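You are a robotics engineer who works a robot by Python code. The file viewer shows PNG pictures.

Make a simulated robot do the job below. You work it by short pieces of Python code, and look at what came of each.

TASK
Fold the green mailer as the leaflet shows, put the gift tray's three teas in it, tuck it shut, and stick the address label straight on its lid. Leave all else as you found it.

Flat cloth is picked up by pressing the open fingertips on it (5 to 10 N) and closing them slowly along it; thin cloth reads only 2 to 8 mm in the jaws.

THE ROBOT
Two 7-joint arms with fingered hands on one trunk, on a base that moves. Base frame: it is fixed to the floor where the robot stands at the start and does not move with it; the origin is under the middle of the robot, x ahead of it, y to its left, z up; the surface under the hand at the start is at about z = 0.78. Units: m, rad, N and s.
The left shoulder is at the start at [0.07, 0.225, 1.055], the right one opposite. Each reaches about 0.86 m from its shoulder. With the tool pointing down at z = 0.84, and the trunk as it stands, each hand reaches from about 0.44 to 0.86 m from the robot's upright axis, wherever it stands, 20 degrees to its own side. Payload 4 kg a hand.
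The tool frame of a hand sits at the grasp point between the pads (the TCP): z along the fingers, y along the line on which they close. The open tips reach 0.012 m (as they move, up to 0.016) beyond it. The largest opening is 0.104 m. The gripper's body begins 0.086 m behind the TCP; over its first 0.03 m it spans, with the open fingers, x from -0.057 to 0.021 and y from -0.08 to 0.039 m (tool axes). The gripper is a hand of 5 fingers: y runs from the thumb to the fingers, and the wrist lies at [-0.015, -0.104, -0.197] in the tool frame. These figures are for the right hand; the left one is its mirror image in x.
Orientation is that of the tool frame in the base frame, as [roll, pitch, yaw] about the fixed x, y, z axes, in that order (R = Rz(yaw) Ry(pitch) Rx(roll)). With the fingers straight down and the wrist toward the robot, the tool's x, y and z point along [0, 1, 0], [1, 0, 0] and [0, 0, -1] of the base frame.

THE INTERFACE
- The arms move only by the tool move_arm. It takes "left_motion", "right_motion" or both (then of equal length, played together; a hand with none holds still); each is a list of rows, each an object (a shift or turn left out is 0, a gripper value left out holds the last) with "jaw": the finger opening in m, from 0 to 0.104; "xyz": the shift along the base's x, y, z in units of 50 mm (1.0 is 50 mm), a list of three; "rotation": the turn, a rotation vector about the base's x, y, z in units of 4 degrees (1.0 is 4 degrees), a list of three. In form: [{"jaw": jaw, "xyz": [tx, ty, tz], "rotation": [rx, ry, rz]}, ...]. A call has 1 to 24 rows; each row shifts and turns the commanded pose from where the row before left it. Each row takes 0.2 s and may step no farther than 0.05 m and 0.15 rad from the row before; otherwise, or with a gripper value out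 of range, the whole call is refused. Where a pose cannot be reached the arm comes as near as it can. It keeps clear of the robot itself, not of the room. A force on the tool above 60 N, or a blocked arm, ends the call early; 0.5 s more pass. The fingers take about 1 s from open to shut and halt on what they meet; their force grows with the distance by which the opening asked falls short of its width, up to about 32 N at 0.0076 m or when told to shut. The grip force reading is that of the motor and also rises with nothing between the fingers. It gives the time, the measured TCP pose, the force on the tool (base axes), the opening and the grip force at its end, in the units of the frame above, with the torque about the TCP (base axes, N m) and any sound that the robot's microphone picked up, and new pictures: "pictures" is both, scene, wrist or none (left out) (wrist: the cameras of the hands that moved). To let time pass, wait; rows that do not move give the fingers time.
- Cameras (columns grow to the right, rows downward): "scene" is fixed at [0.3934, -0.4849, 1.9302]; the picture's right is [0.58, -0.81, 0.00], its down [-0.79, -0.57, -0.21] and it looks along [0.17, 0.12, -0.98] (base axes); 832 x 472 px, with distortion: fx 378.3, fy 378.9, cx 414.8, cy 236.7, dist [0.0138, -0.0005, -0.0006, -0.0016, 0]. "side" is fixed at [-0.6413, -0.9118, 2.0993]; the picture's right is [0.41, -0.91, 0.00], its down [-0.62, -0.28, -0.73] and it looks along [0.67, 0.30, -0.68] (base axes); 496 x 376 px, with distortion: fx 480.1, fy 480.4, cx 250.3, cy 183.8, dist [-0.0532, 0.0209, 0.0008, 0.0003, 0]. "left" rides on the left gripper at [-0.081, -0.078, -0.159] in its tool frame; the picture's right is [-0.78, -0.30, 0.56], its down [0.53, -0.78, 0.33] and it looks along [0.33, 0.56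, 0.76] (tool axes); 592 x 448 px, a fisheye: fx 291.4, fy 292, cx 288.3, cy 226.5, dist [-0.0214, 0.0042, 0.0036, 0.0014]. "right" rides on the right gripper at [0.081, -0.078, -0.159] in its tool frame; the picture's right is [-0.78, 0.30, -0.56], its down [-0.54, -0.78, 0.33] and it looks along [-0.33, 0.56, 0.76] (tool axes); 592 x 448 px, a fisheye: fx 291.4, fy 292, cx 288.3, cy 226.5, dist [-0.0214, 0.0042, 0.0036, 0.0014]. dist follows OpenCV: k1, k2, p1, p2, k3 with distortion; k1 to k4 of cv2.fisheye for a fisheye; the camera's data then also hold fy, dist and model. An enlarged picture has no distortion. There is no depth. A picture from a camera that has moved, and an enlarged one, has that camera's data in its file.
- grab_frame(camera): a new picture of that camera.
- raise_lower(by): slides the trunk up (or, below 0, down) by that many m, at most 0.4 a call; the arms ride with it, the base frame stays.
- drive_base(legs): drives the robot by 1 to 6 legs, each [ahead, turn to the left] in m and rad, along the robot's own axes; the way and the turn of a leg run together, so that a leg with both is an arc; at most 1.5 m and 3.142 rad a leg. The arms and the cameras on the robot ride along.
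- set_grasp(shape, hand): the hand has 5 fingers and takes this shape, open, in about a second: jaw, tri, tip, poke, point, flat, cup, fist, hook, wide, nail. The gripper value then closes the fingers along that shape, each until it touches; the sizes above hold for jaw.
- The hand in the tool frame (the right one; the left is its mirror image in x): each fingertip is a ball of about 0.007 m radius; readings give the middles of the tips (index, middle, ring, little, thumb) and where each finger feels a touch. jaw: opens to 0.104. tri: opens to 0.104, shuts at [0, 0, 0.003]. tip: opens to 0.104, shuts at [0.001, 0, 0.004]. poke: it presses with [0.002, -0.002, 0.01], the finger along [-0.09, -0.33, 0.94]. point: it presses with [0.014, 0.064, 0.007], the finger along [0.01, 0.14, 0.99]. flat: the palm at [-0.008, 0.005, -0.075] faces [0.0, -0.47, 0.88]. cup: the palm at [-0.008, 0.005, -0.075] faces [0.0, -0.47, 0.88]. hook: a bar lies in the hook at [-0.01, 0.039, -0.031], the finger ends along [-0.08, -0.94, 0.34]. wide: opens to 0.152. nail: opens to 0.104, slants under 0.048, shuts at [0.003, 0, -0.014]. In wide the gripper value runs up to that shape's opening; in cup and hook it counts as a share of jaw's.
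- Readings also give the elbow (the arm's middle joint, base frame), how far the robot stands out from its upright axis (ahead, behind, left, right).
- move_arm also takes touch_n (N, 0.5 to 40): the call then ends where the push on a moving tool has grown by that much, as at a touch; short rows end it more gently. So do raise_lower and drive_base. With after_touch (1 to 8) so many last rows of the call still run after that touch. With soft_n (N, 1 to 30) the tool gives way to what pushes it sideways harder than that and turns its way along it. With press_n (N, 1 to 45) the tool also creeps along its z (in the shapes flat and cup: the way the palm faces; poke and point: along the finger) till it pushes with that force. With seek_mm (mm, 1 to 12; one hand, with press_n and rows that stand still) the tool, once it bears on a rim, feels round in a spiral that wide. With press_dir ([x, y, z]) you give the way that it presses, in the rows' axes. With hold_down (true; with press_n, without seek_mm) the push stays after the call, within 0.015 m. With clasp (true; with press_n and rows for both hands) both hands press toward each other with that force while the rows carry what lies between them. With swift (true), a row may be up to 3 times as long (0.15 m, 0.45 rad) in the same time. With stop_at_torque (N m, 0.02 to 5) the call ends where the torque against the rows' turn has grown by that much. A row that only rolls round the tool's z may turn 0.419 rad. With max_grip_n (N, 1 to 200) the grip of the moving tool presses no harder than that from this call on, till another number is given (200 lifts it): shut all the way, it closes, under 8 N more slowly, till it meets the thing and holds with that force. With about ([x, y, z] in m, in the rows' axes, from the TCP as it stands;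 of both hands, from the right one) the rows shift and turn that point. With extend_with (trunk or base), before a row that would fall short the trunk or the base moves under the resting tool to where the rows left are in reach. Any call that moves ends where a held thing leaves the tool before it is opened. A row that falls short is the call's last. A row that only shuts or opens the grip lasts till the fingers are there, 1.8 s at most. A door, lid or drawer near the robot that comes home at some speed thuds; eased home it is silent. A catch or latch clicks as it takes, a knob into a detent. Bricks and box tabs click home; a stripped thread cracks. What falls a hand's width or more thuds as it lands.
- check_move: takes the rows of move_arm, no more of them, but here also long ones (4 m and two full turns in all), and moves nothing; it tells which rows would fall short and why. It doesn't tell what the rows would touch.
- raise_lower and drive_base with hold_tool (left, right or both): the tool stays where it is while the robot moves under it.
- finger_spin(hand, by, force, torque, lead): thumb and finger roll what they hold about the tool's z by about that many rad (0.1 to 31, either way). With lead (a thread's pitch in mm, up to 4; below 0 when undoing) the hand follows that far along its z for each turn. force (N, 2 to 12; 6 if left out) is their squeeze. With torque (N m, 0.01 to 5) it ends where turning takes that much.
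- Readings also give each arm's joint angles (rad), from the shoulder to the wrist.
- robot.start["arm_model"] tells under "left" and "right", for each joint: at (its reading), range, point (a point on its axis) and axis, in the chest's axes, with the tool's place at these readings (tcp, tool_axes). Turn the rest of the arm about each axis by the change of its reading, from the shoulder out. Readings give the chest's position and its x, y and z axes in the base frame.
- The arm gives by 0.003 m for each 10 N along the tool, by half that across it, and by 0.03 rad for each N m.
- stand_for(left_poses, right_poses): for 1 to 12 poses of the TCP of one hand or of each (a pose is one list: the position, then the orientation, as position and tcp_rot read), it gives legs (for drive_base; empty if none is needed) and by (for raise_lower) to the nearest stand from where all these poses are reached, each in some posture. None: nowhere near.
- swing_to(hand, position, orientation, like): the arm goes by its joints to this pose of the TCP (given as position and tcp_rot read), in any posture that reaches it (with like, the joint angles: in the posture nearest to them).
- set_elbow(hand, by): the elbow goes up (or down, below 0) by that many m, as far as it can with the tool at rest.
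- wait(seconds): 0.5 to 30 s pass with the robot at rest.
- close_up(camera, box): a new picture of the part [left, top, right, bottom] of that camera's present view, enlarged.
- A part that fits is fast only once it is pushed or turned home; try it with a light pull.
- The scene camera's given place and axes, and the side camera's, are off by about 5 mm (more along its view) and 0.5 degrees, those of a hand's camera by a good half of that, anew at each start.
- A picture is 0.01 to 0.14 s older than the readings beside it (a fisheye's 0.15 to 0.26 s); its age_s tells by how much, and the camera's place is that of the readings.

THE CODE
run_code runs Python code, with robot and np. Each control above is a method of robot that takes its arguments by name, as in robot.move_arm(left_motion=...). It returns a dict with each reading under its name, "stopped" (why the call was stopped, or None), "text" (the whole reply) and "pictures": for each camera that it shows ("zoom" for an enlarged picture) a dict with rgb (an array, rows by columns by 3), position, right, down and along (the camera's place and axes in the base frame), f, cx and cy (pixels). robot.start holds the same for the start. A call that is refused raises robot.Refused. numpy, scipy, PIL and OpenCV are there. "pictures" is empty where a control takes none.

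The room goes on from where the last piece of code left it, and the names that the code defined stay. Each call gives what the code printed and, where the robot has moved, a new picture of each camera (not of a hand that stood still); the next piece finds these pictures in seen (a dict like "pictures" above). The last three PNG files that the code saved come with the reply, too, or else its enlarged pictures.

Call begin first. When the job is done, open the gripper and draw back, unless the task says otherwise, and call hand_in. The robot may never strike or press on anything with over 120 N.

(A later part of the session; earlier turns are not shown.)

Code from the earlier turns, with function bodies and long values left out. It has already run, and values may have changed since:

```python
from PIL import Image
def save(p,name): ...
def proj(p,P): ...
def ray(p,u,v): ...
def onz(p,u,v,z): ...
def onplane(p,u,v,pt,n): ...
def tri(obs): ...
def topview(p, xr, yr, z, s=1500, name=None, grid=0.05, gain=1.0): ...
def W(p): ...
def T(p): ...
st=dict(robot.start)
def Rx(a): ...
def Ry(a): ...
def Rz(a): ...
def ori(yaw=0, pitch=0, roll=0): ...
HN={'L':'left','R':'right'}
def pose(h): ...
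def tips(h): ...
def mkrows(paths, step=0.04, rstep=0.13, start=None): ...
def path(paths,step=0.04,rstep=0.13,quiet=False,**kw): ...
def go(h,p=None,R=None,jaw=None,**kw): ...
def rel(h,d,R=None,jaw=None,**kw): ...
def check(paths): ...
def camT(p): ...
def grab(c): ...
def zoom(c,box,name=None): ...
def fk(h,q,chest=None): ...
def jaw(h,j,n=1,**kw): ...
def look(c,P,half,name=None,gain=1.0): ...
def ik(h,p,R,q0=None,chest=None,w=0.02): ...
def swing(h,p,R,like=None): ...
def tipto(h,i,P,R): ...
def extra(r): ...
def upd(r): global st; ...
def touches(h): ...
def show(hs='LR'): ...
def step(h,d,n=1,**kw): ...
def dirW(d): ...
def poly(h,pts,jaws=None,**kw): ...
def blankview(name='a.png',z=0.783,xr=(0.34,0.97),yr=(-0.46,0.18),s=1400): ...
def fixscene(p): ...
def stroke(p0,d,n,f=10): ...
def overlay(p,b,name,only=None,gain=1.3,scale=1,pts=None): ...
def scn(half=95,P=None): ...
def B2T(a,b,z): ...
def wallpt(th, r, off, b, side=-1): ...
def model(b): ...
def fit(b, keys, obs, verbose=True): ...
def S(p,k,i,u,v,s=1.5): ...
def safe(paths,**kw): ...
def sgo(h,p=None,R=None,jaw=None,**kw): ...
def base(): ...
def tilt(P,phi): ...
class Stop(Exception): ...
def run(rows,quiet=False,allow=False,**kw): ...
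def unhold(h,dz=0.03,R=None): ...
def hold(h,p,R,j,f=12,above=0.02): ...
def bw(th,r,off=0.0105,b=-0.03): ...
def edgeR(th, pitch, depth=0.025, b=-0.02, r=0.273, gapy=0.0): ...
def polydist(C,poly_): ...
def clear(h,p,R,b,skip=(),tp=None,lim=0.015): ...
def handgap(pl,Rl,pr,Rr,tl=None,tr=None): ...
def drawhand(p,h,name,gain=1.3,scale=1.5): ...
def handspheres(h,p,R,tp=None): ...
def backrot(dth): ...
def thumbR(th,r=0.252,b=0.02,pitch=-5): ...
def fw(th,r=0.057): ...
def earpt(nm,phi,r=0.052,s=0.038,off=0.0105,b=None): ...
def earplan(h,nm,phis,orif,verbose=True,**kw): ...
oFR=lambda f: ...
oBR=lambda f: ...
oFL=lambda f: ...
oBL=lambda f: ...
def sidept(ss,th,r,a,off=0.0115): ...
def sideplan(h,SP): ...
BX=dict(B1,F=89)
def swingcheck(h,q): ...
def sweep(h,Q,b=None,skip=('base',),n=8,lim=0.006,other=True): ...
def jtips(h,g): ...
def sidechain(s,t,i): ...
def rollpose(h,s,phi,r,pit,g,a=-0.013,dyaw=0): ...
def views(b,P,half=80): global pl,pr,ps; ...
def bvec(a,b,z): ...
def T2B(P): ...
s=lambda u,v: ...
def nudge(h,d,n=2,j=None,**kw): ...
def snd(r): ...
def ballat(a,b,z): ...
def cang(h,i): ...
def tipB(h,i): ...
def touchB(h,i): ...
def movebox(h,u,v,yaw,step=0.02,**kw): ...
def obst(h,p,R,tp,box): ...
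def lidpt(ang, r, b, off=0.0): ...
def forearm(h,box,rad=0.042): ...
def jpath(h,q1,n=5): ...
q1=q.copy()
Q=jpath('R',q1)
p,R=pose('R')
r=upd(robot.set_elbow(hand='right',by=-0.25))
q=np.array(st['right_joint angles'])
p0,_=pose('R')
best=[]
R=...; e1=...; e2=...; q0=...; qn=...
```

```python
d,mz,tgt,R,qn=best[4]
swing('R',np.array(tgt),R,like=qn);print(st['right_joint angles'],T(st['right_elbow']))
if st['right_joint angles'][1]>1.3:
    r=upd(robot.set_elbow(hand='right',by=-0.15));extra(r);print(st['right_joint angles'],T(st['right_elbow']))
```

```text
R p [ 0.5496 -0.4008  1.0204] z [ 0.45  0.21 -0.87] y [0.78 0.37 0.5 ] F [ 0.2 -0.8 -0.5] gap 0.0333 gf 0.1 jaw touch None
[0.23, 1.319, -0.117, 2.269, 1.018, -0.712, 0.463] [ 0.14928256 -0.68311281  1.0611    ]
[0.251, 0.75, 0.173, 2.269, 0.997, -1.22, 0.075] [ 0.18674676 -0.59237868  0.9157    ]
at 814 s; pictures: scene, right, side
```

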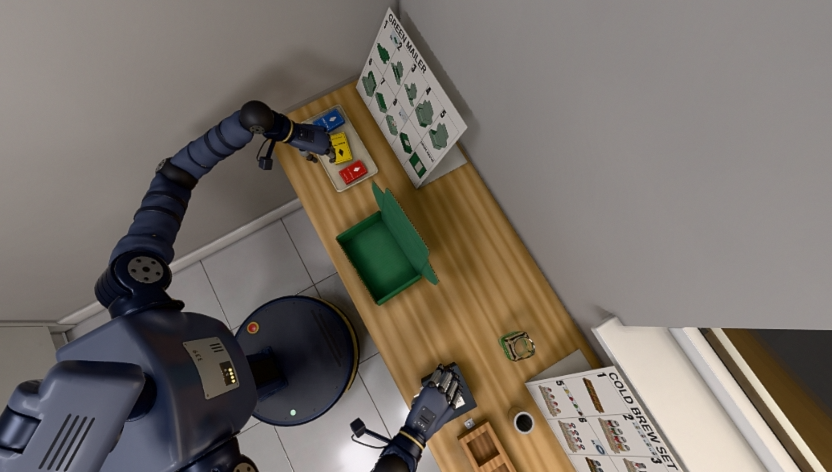

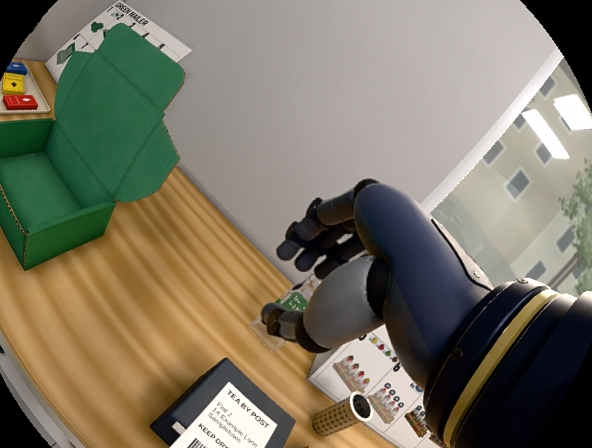

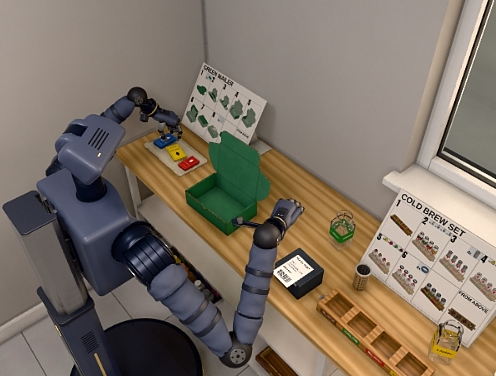

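```python
Q=[(np.array([0.52,0.06,0.93]),ori(-80,0,0),0.03),(B2T(-0.02,0.04,0.885),ori(-86,0,0),0.03)]
print(sweep('L',Q));safe({'L':Q},quiet=True)
z1=look('left',B2T(-0.04,-0.108,0.785),25,'c.png',gain=3.0)
jaw('R',0.04,quiet=True)
R=ori(90+BX['yaw'],0);tp=(np.array(st['right_fingertips'][0])+np.array(st['right_fingertips'][1]))/2
pt=B2T(-0.005,-0.1115,0.783+0.077)-R@tp
Q=[(np.array([0.55,-0.28,0.93]),ori(70,5,0),0.04),(pt+[0,0,0.03],R,0.04),(pt+[0,0,0.006],R,0.04)]
print(sweep('R',Q));safe({'R':Q});print(st['right_joint angles'])
r=rel('R',[0,0,-0.014],step=0.002,touch_n=2);print(tipB('R',0),touchB('R',0),tipB('R',1),touchB('R',1))
z2=look('right',B2T(-0.02,-0.112,0.848),60,'b.png',gain=1.6)
```

```text
{}
{}
R p [ 0.5663 -0.1944  0.8707] z [ 0.  0. -1.] y [-0.06  1.    0.  ] F [0.4 0.4 0.8] gap 0.041 gf 0.0 jaw touch None
[0.866, 0.379, -0.686, 1.522, 1.33, -1.571, -0.833]
  >> stopped in row 5 (right hand): the force on the tool changed by as much as was asked; the commanded pose now lies on the row's line, as far along as the tool got
R p [ 0.5668 -0.1958  0.8632] z [ 0.  0. -1.] y [-0.06  1.    0.  ] F [ 0.3 -0.2  0.6] gap 0.041 gf 0.1 jaw touch [[0.0099, 0.0293, 0.0124], None, None, None, None]
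[-0.01273245 -0.11085028  0.07573637] [-0.01581419 -0.10862329  0.06783679] [ 0.00416752 -0.11082965  0.07605343] None
at 822 s; pictures: scene, right, left, side, c.png, b.png
```

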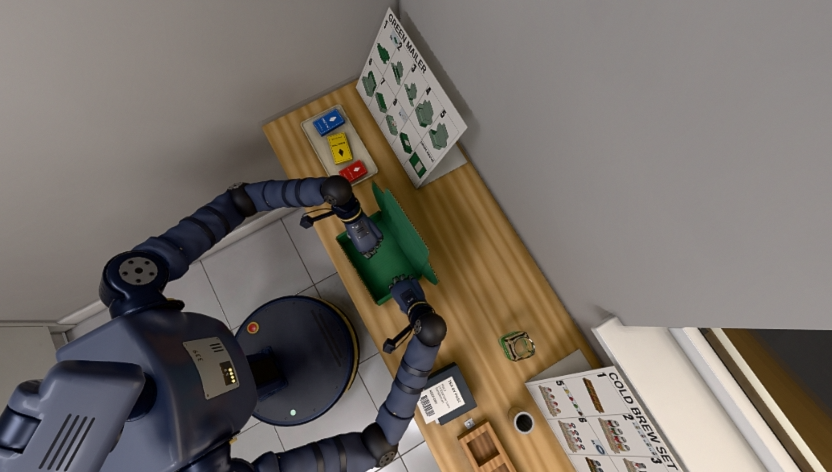

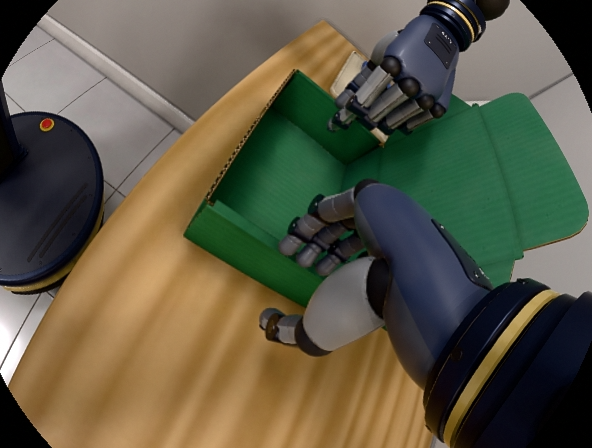

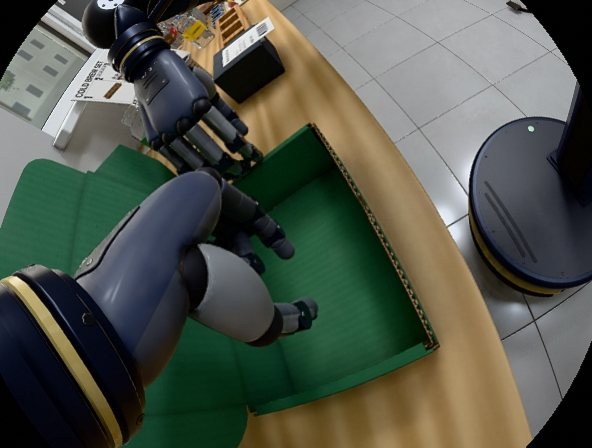

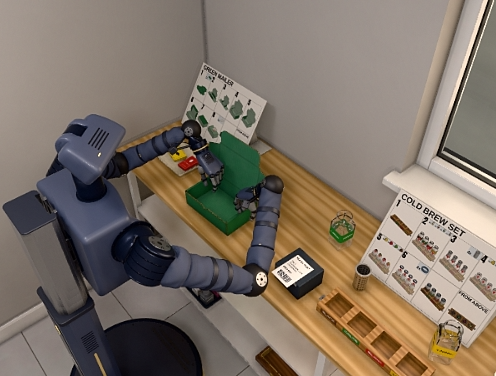

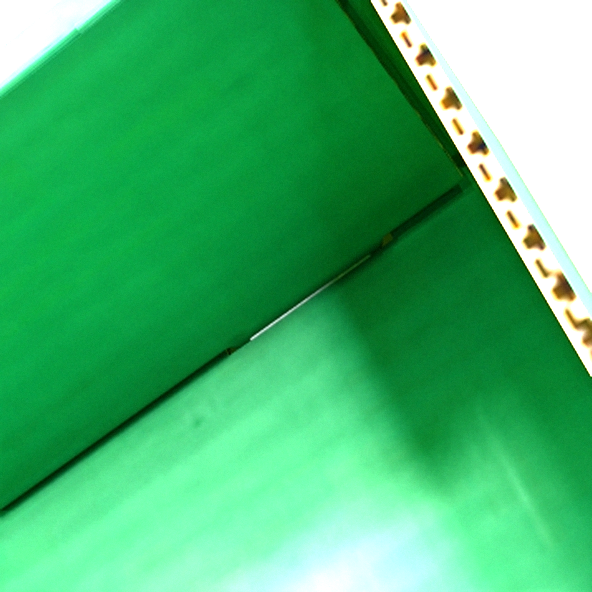

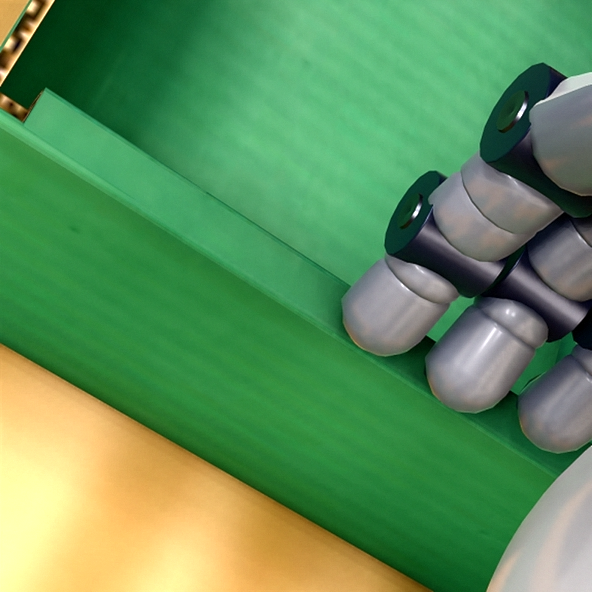

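```python
nudge('R',bvec(0,0,0.003),2,quiet=True);nudge('R',bvec(0,0.002,0),2,quiet=True)
for k in range(8):
    r=nudge('R',bvec(0,0,-0.002),2,quiet=True);print(np.round(st['right_contact_force'],1),np.round(tipB('R',0),4),touchB('R',0))
    if st['right_contact_force'][2]>21: break
z1=look('left',B2T(-0.04,-0.108,0.785),25,'a.png',gain=3.0)
for k in range(3): r=nudge('R',[0,0,0.007],2,quiet=True)
z1=look('left',B2T(-0.04,-0.108,0.785),25,'b.png',gain=3.0)
z1=look('right',B2T(0.04,0.108,0.785),25,'c.png',gain=3.0)
```

```text
Traceback (most recent call last):
  File "code163", line 3, in <module>
    r=nudge('R',bvec(0,0,-0.002),2,quiet=True);print(np.round(st['right_contact_force'],1),np.round(tipB('R',0),4),touchB('R',0))
                                                                                                                   ~~~~~~^^^^^^^
  File "code139", line 8, in touchB
    t=st[HN[h]+'_touch']
      ~~^^^^^^^^^^^^^^^^
KeyError: 'right_touch'
at 824 s; pictures: scene, side
```

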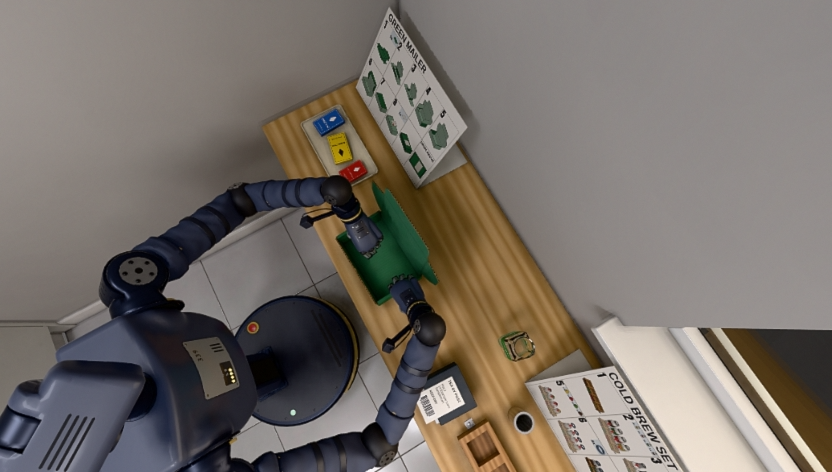

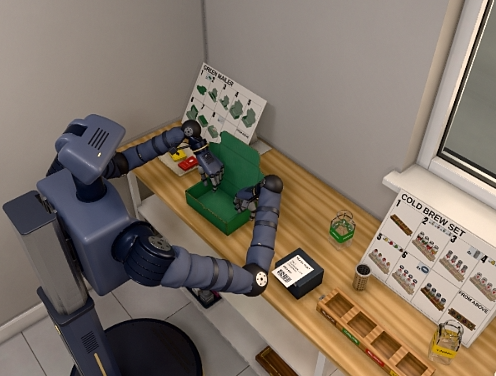

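```python
def touchB(h,i):
    t=st.get(HN[h]+'_touch')
    return None if (t is None or t[i] is None) else np.round(T2B(pose(h)[0]+pose(h)[1]@np.array(t[i])),4)
for k in range(8):
    r=nudge('R',bvec(0,0,-0.002),2,quiet=True);print(np.round(st['right_contact_force'],1),np.round(tipB('R',0),4),touchB('R',0))
    if st['right_contact_force'][2]>21: break
z1=look('left',B2T(-0.04,-0.108,0.785),25,'a.png',gain=3.0)
for k in range(3): r=nudge('R',[0,0,0.008],2,quiet=True)
z1=look('left',B2T(-0.04,-0.108,0.785),25,'b.png',gain=3.0)
z1=look('right',B2T(0.04,0.108,0.785),25,'c.png',gain=3.0)
```

```text
[-0.5  0.3  2.1] [-0.0125 -0.1116  0.0769] [-0.0172 -0.1096  0.0685]
[-1.  -0.6  5.1] [-0.0118 -0.1101  0.076 ] [-0.0152 -0.1092  0.0685]
[-0.8 -0.1  7.8] [-0.0119 -0.1096  0.0756] [-0.0161 -0.1097  0.0693]
[-1.7 -0.1 11.1] [-0.0122 -0.1094  0.0762] [-0.016  -0.1088  0.0686]
[-2.1 -1.1 15.1] [-0.0114 -0.1105  0.0768] [-0.0162 -0.1102  0.0679]
[-1.6 -1.5 16.3] [-0.0132 -0.1102  0.0766] [-0.0164 -0.1085  0.0686]
[-3.3 -3.  21.5] [-0.0127 -0.1092  0.0769] [-0.0162 -0.1084  0.0684]
at 831 s; pictures: scene, right, side, a.png, b.png, c.png
```

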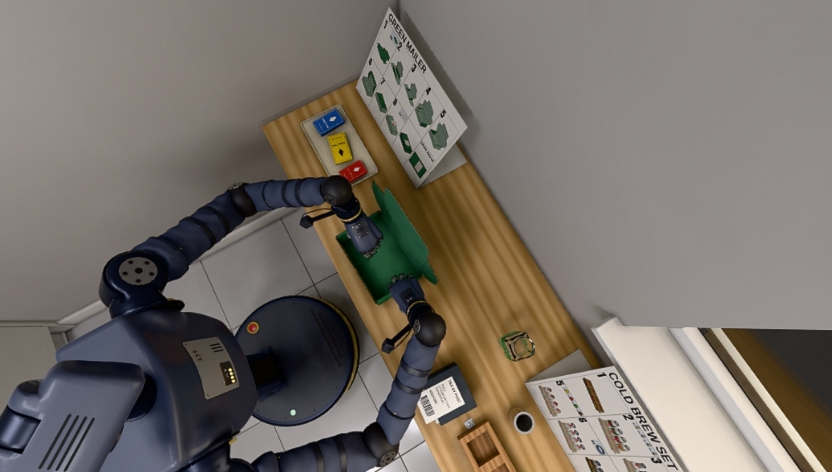

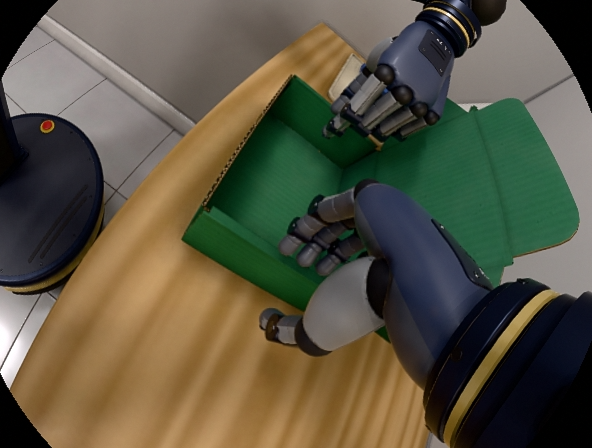

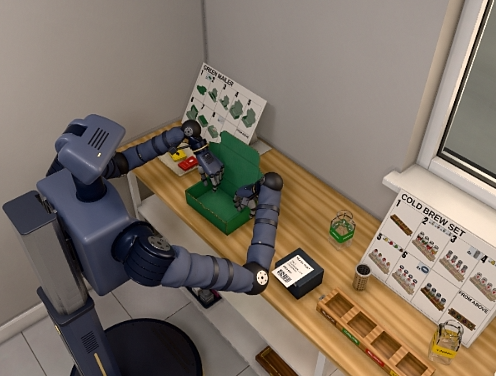

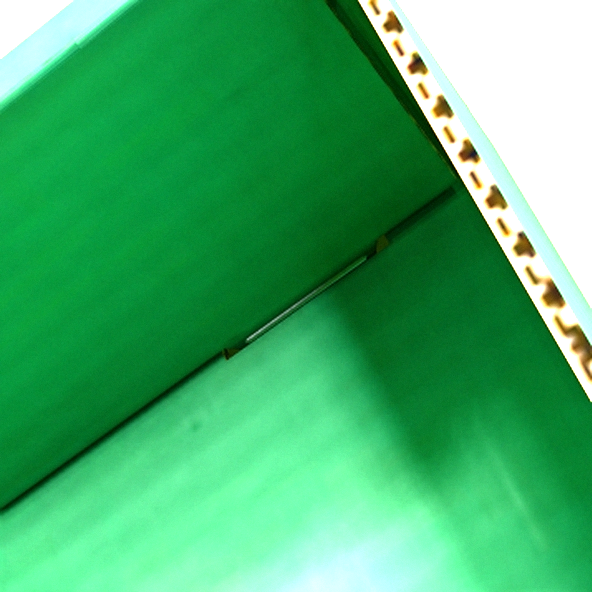

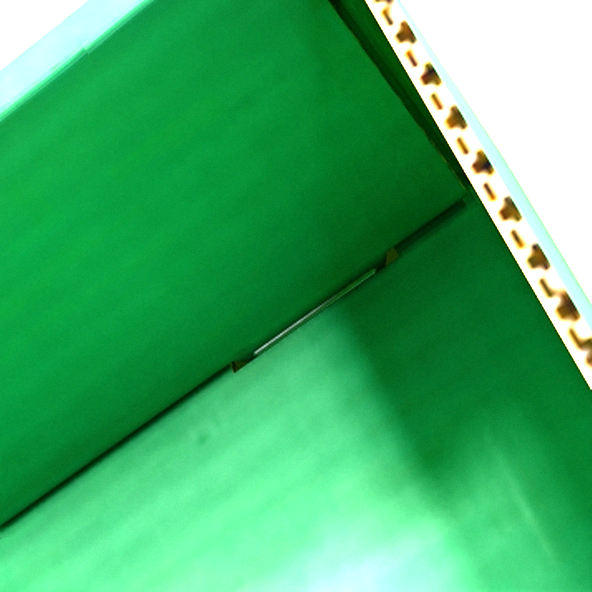

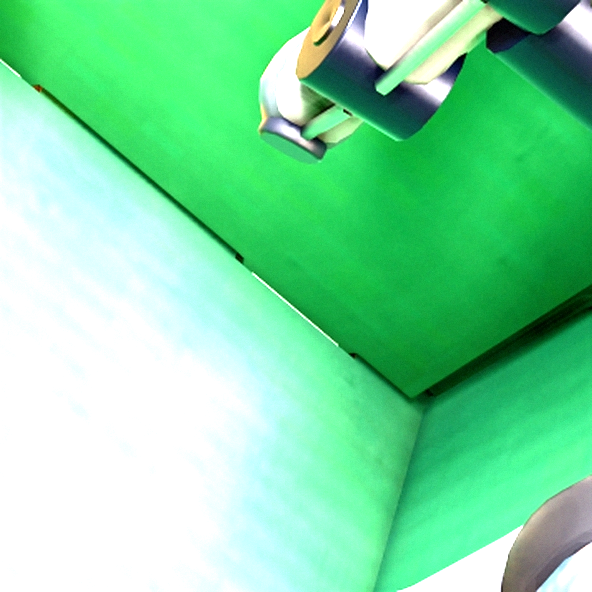

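```python
rel('R',[0,0,0.03],quiet=True);sgo('R',B2T(-0.03,-0.08,0.895),ori(88,0,0),quiet=True)
sgo('L',B2T(-0.02,0.12,0.90),ori(-86,0,0),quiet=True)
r=upd(robot.set_grasp(shape='jaw',hand='left'));jaw('L',0.04,quiet=True)
ps=scn(95,[BX['u']+0.02,BX['v']-0.0,0.8]); overlay(ps,BX,'c.png',scale=1.5)
R=ori(-90+BX['yaw'],0);tp=(np.array(st['left_fingertips'][0])+np.array(st['left_fingertips'][1]))/2
pt=B2T(-0.005,0.1105,0.783+0.077)-R@tp
safe({'L':[(pt+[0,0,0.02],R),(pt+[0,0,0.005],R)]})
r=rel('L',[0,0,-0.012],step=0.002,touch_n=2);print(tipB('L',0),touchB('L',0),tipB('L',1),touchB('L',1))
z2=look('left',B2T(-0.02,0.112,0.848),60,'b.png',gain=1.6)
```

```text
L p [0.5479 0.0774 0.8717] z [ 0.  0. -1.] y [ 0.07 -1.   -0.  ] F [0.1 0.  0.3] gap 0.0403 gf 0.1 jaw touch None
L p [0.5478 0.078  0.8591] z [ 0.  0. -1.] y [ 0.07 -1.   -0.  ] F [-0.1 -1.3  2.3] gap 0.0403 gf 0.1 jaw touch [[-0.0051, 0.0218, 0.0073], [0.0109, 0.0215, 0.0083], None, None, None]
[-0.01251431  0.1094856   0.07179203] [-0.0121  0.1147  0.0687] [0.0037879  0.10925173 0.07122356] [0.0039 0.1151 0.0677]
at 838 s; pictures: scene, right, left, side, c.png, b.png
```

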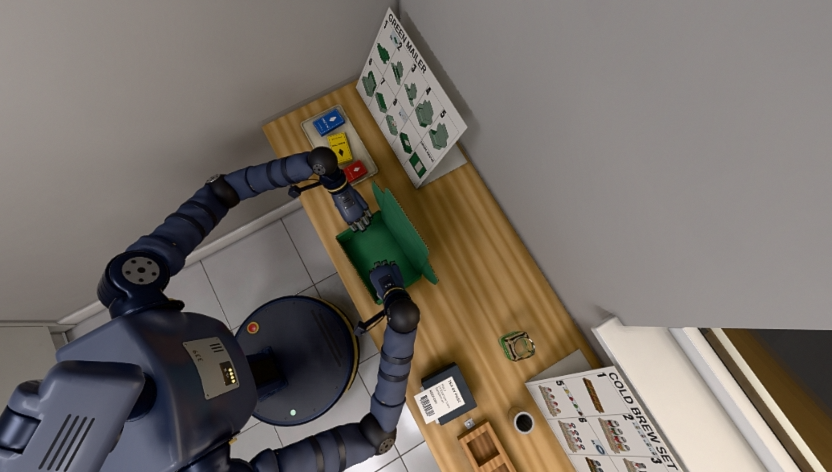

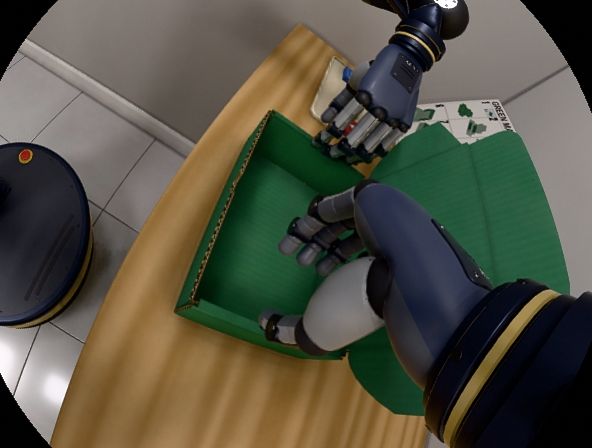

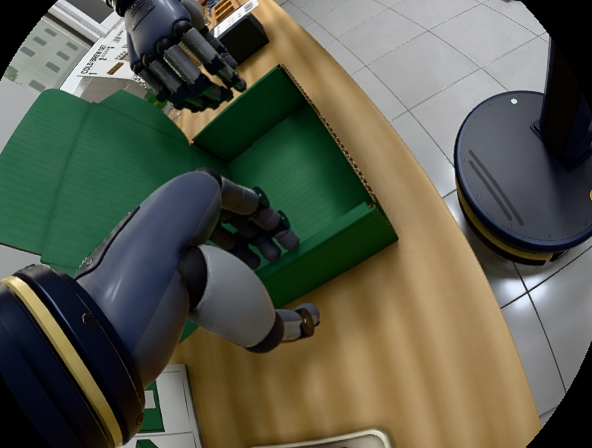

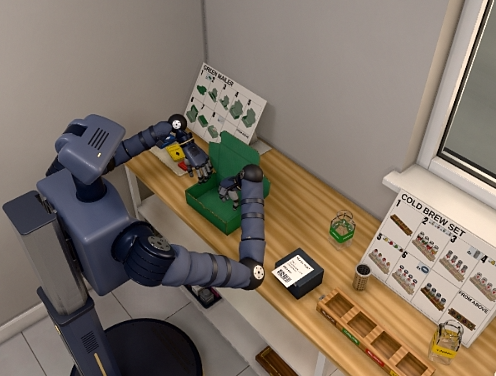

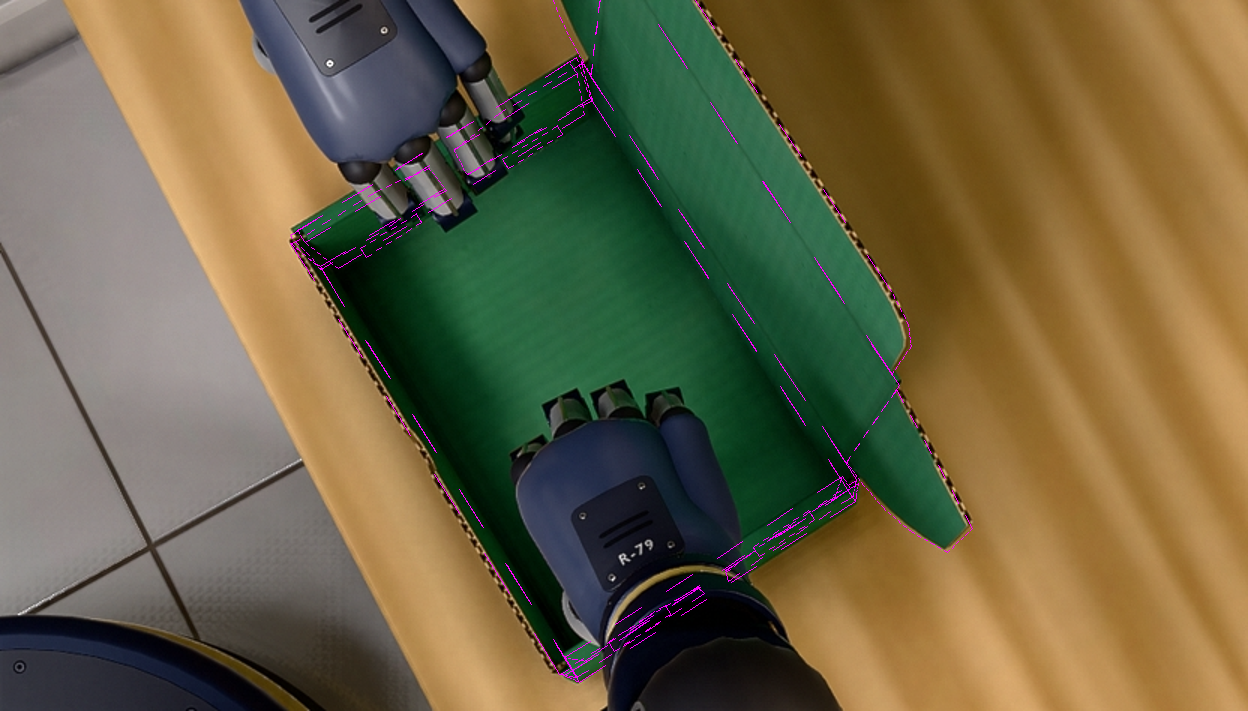

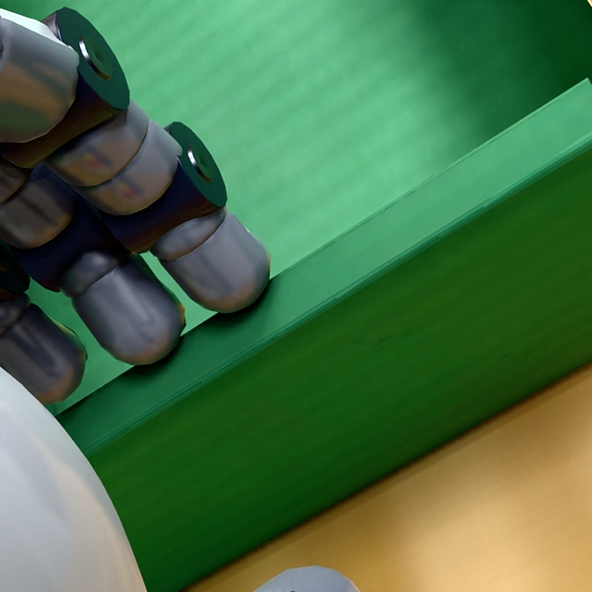

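```python
nudge('L',bvec(0,0,0.009),2,quiet=True);nudge('L',bvec(0,0.007,0),2,quiet=True)
r=rel('L',[0,0,-0.012],step=0.002,touch_n=2);print(tipB('L',0),touchB('L',0),tipB('L',1),touchB('L',1))
z1=look('right',B2T(0.04,0.112,0.785),25,'c.png',gain=3.0)
t0=touchB('L',0) if touchB('L',0) is not None else touchB('L',1)
if t0 is not None and abs(t0[1]-tipB('L',0)[1])<0.0035:
    for k in range(9):
        r=nudge('L',bvec(0,0,-0.002),2,quiet=True);print(np.round(st['left_contact_force'],1),np.round(tipB('L',0),4),touchB('L',0))
        if st['left_contact_force'][2]>21: break
    z1=look('right',B2T(0.04,0.112,0.785),25,'a.png',gain=3.0)
    for k in range(3): r=nudge('L',[0,0,0.008],2,quiet=True)
    z1=look('right',B2T(0.04,0.112,0.785),25,'b.png',gain=3.0)
```

```text
>> stopped in row 3 (left hand): the force on the tool changed by as much as was asked; the commanded pose now lies on the row's line, as far along as the tool got
L p [0.5477 0.0852 0.8642] z [ 0.  0. -1.] y [ 0.07 -1.   -0.  ] F [1.  0.6 2.3] gap 0.0407 gf 0.1 jaw touch [[-0.0101, 0.0279, 0.0112], None, None, None, None]
[-0.01207444  0.11663098  0.07689203] [-0.0167  0.1157  0.0699] [0.00422778 0.11639711 0.07632356] None
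[ 1.3 -0.5  3.9] [-0.0125  0.1162  0.0768] [-0.0171  0.1162  0.0688]
[-1.2  0.1  4.8] [-0.0131  0.1172  0.0758] [-0.0178  0.1156  0.0681]
[-0.7 -0.8 10.3] [-0.012   0.1167  0.0769] [-0.0171  0.1163  0.069 ]
[-0.5 -0.2 11.9] [-0.0121  0.1171  0.0768] [-0.0165  0.1148  0.0691]
[-1.2  1.9 16.4] [-0.0142  0.1164  0.0766] [-0.0184  0.1158  0.0688]
[-1.2  0.2 17.8] [-0.0141  0.1159  0.0766] [-0.0184  0.1151  0.069 ]
[-3.2  0.8 20.3] [-0.0129  0.1156  0.076 ] [-0.0176  0.1143  0.0678]
[-3.5  1.4 25. ] [-0.0142  0.1151  0.076 ] [-0.0176  0.1136  0.0682]
at 849 s; pictures: scene, left, side, c.png, a.png, b.png
```

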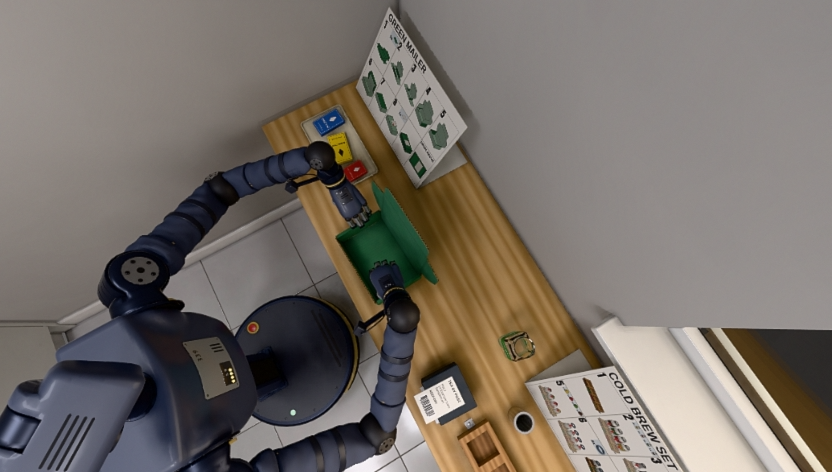

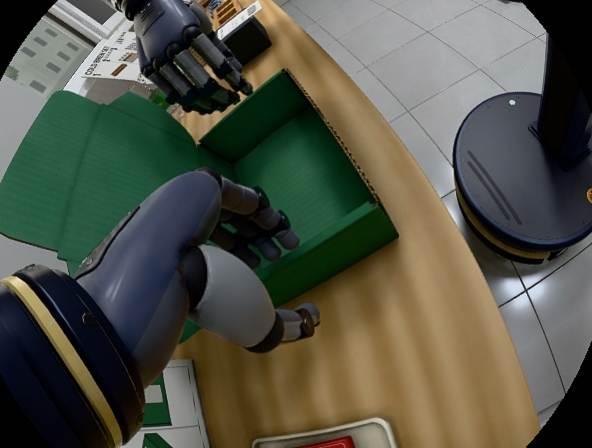

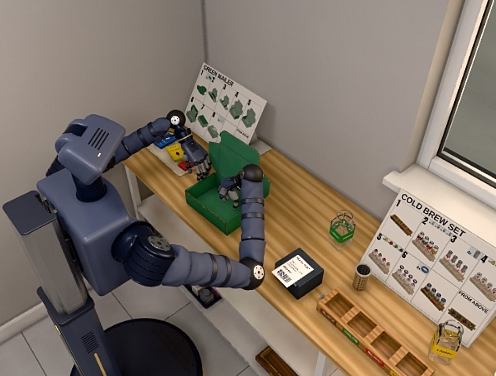

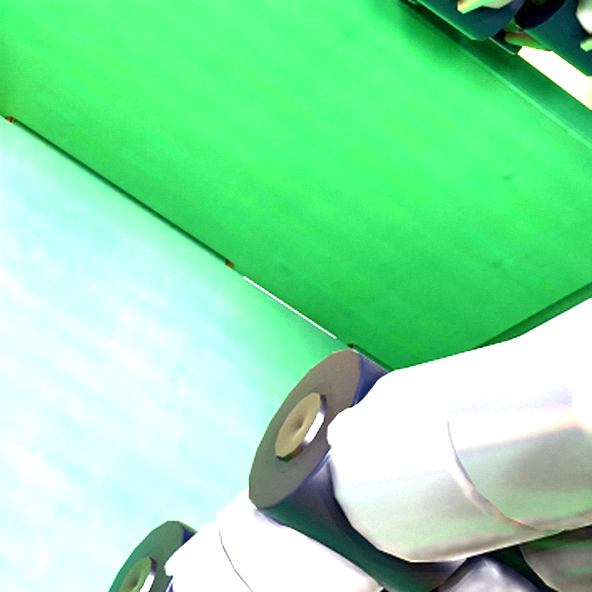

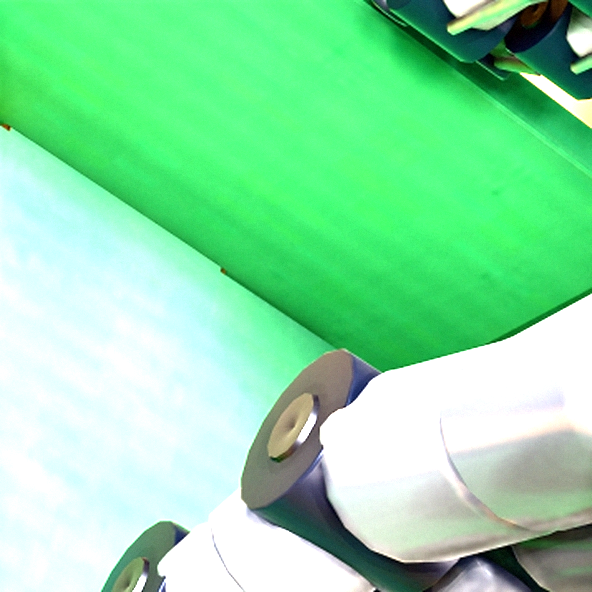

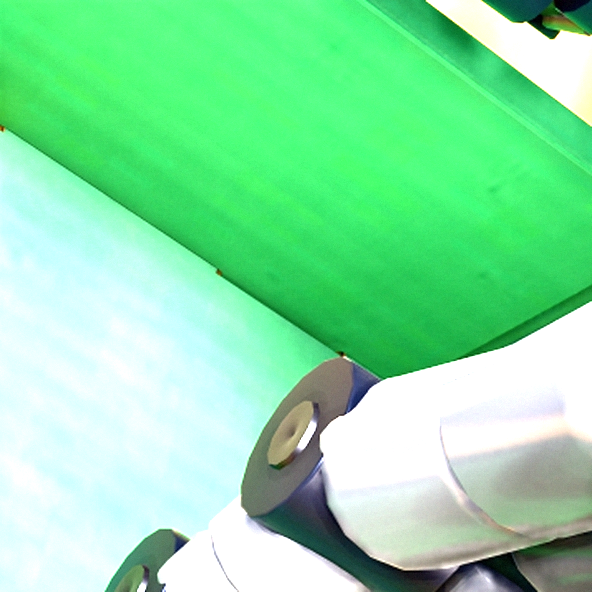

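```python
rel('L',[0,0,0.025],quiet=True);sgo('L',B2T(-0.03,0.06,0.895),ori(-86,0,0),quiet=True)
R=ori(90+BX['yaw'],0);tp=(np.array(st['right_fingertips'][0])+np.array(st['right_fingertips'][1]))/2
pt=B2T(-0.005,-0.1062,0.783+0.077)-R@tp
safe({'R':[(pt+[0,0,0.03],R),(pt+[0,0,0.005],R)]})
r=rel('R',[0,0,-0.012],step=0.002,touch_n=2);print(tipB('R',0),touchB('R',0),tipB('R',1),touchB('R',1))
z2=look('right',B2T(-0.02,-0.112,0.848),60,'c.png',gain=1.6)
t0=touchB('R',0) if touchB('R',0) is not None else touchB('R',1)
if t0 is not None and abs(t0[1]-tipB('R',0)[1])<0.003:
    for k in range(10):
        r=nudge('R',bvec(0,0,-0.002),2,quiet=True);print(np.round(st['right_contact_force'],1),np.round(tipB('R',0),4),touchB('R',0))
        if st['right_contact_force'][2]>23: break
    z1=look('left',B2T(-0.04,-0.104,0.785),25,'a.png',gain=3.0)
    for k in range(3): r=nudge('R',[0,0,0.008],2,quiet=True)
    z1=look('left',B2T(-0.04,-0.104,0.785),25,'b.png',gain=3.0)
```

```text
R p [ 0.5656 -0.1901  0.8698] z [-0. -0. -1.] y [-0.06  1.   -0.  ] F [-0.5 -0.9  0.2] gap 0.0416 gf 0.0 jaw touch None
  >> stopped in row 6 (right hand): the force on the tool changed by as much as was asked; the commanded pose now lies on the row's line, as far along as the tool got
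R p [ 0.5657 -0.1889  0.8633] z [ 0.  0. -1.] y [-0.06  1.    0.  ] F [ 0.3 -0.6  2.6] gap 0.0409 gf 0.1 jaw touch [None, [-0.0067, 0.0254, 0.0119], None, None, None]
[-0.01297223 -0.10424272  0.07590959] None [ 0.00422674 -0.10487141  0.07592643] [ 0.     -0.1057  0.0684]
[-0.4 -0.6  4. ] [-0.0136 -0.1033  0.0745] None
[ 0.6 -0.3  7. ] [-0.0138 -0.1035  0.0747] None
[ 0.  -0.5  9.8] [-0.013  -0.1049  0.0742] None
[ 0.  -0.3 11.8] [-0.0136 -0.1049  0.0747] None
[ 0.4 -0.5 14.4] [-0.0135 -0.1047  0.0743] None
[ 0.8 -0.7 17. ] [-0.0127 -0.1044  0.0743] None
[-1.   0.3 21.2] [-0.0134 -0.1027  0.0747] None
[-1.2 -1.3 23.2] [-0.0138 -0.1029  0.0743] None
at 861 s; pictures: scene, right, left, side, c.png, a.png, b.png
```

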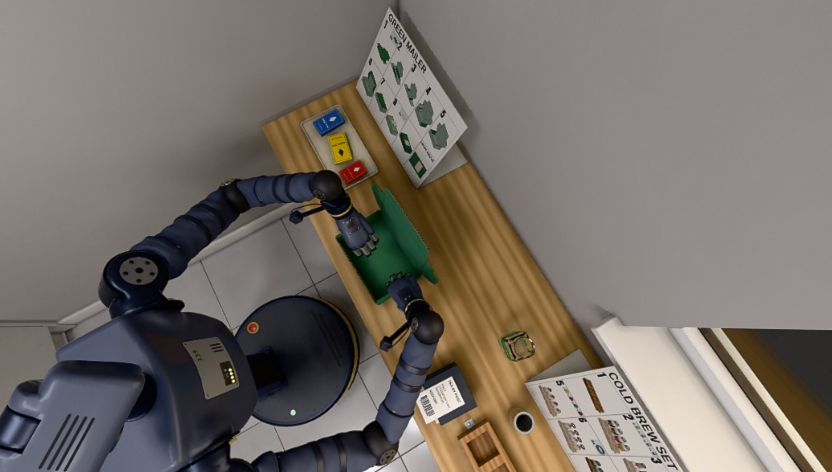

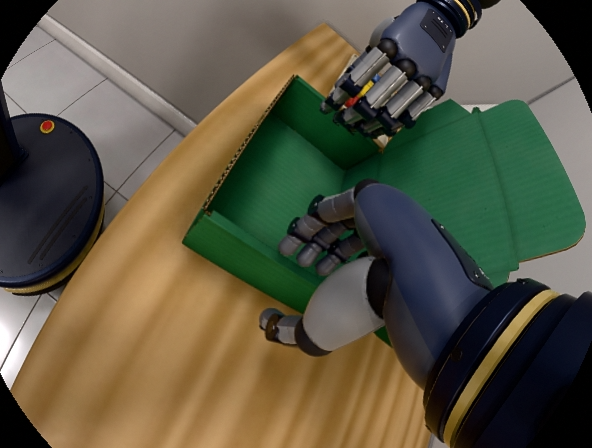

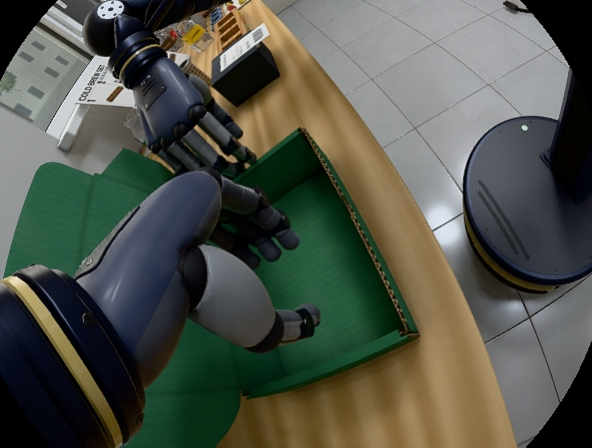

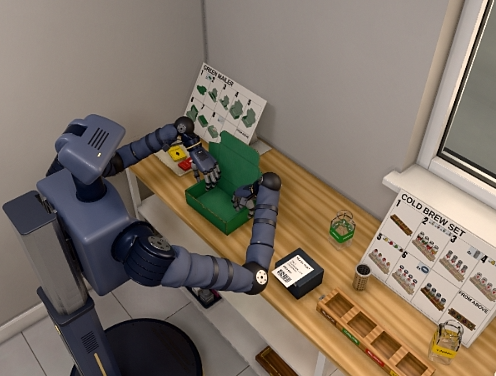

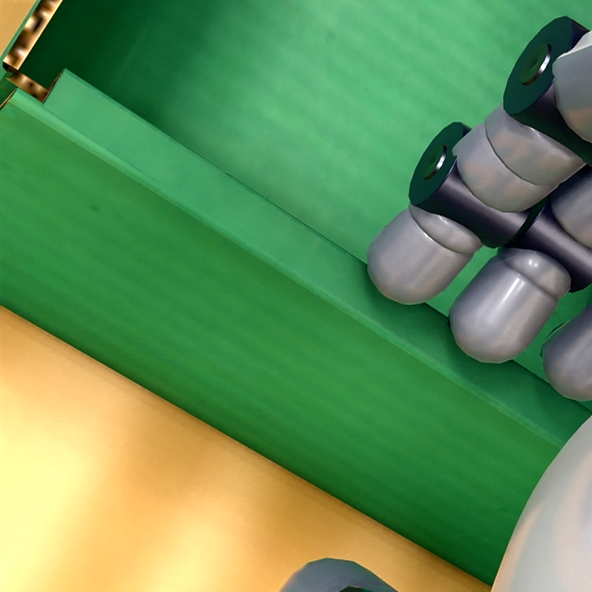

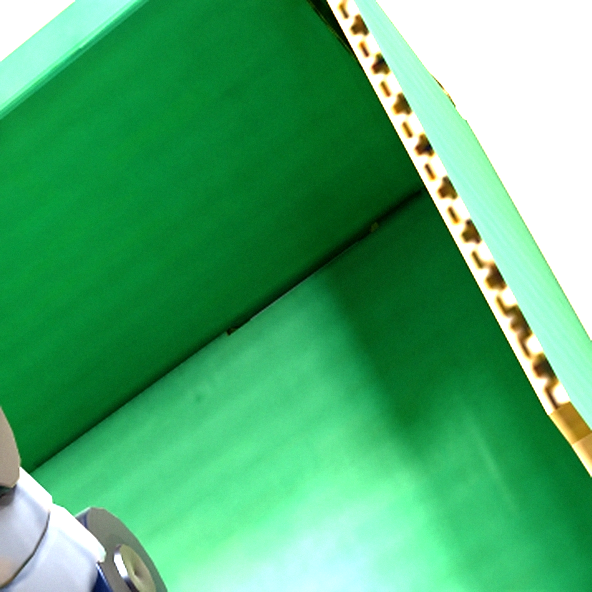

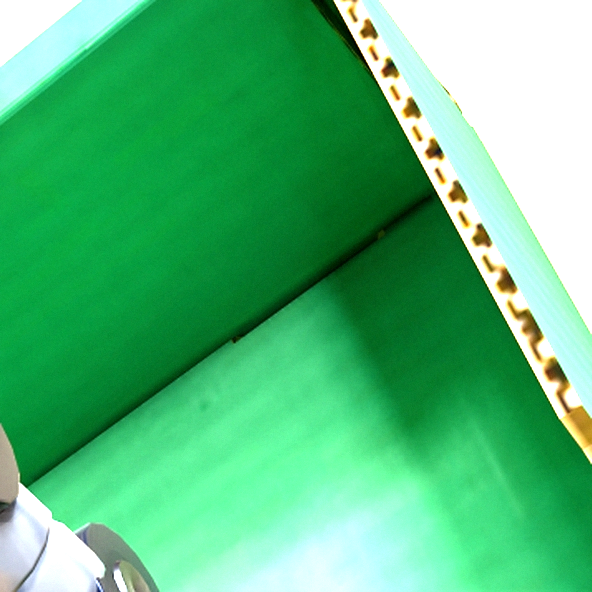

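```python
rel('R',[0,0,0.03],quiet=True)
safe({'R':[(np.array([0.50,-0.29,0.93]),ori(70,0,0),0.04)],'L':[(np.array([0.53,0.13,0.93]),ori(-60,0,0),0.09)]})
safe({'L':[(np.array([0.54,0.25,0.93]),ori(-20,0,0),0.09)]})
pt_=scn(55,[0.63,0.30,0.80]); Image.fromarray(pt_['rgb']).resize((1248,711),Image.BICUBIC).save('a.png')
pl=grab('left'); zl=look('left',[0.62,0.28,0.80],110,'b.png')
ps=scn(95,[BX['u']+0.02,BX['v']-0.0,0.8]); overlay(ps,BX,'c.png',scale=1.5)
```

```text
R p [ 0.5013 -0.2883  0.9288] z [-0.  0. -1.] y [0.34 0.94 0.  ] F [-0.7 -0.3  0. ] gap 0.0414 gf 0.1 jaw touch None
L p [0.5315 0.1306 0.9305] z [ 0.  0. -1.] y [ 0.5  -0.87  0.  ] F [ 0.9 -0.2 -0.3] gap 0.09 gf 0.1 jaw touch None
L p [0.5383 0.2473 0.9316] z [-0. -0. -1.] y [ 0.94 -0.34  0.  ] F [ 0.3 -0.3 -0.1] gap 0.09 gf 0.0 jaw touch None
at 865 s; pictures: scene, right, left, side, a.png, b.png, c.png
```

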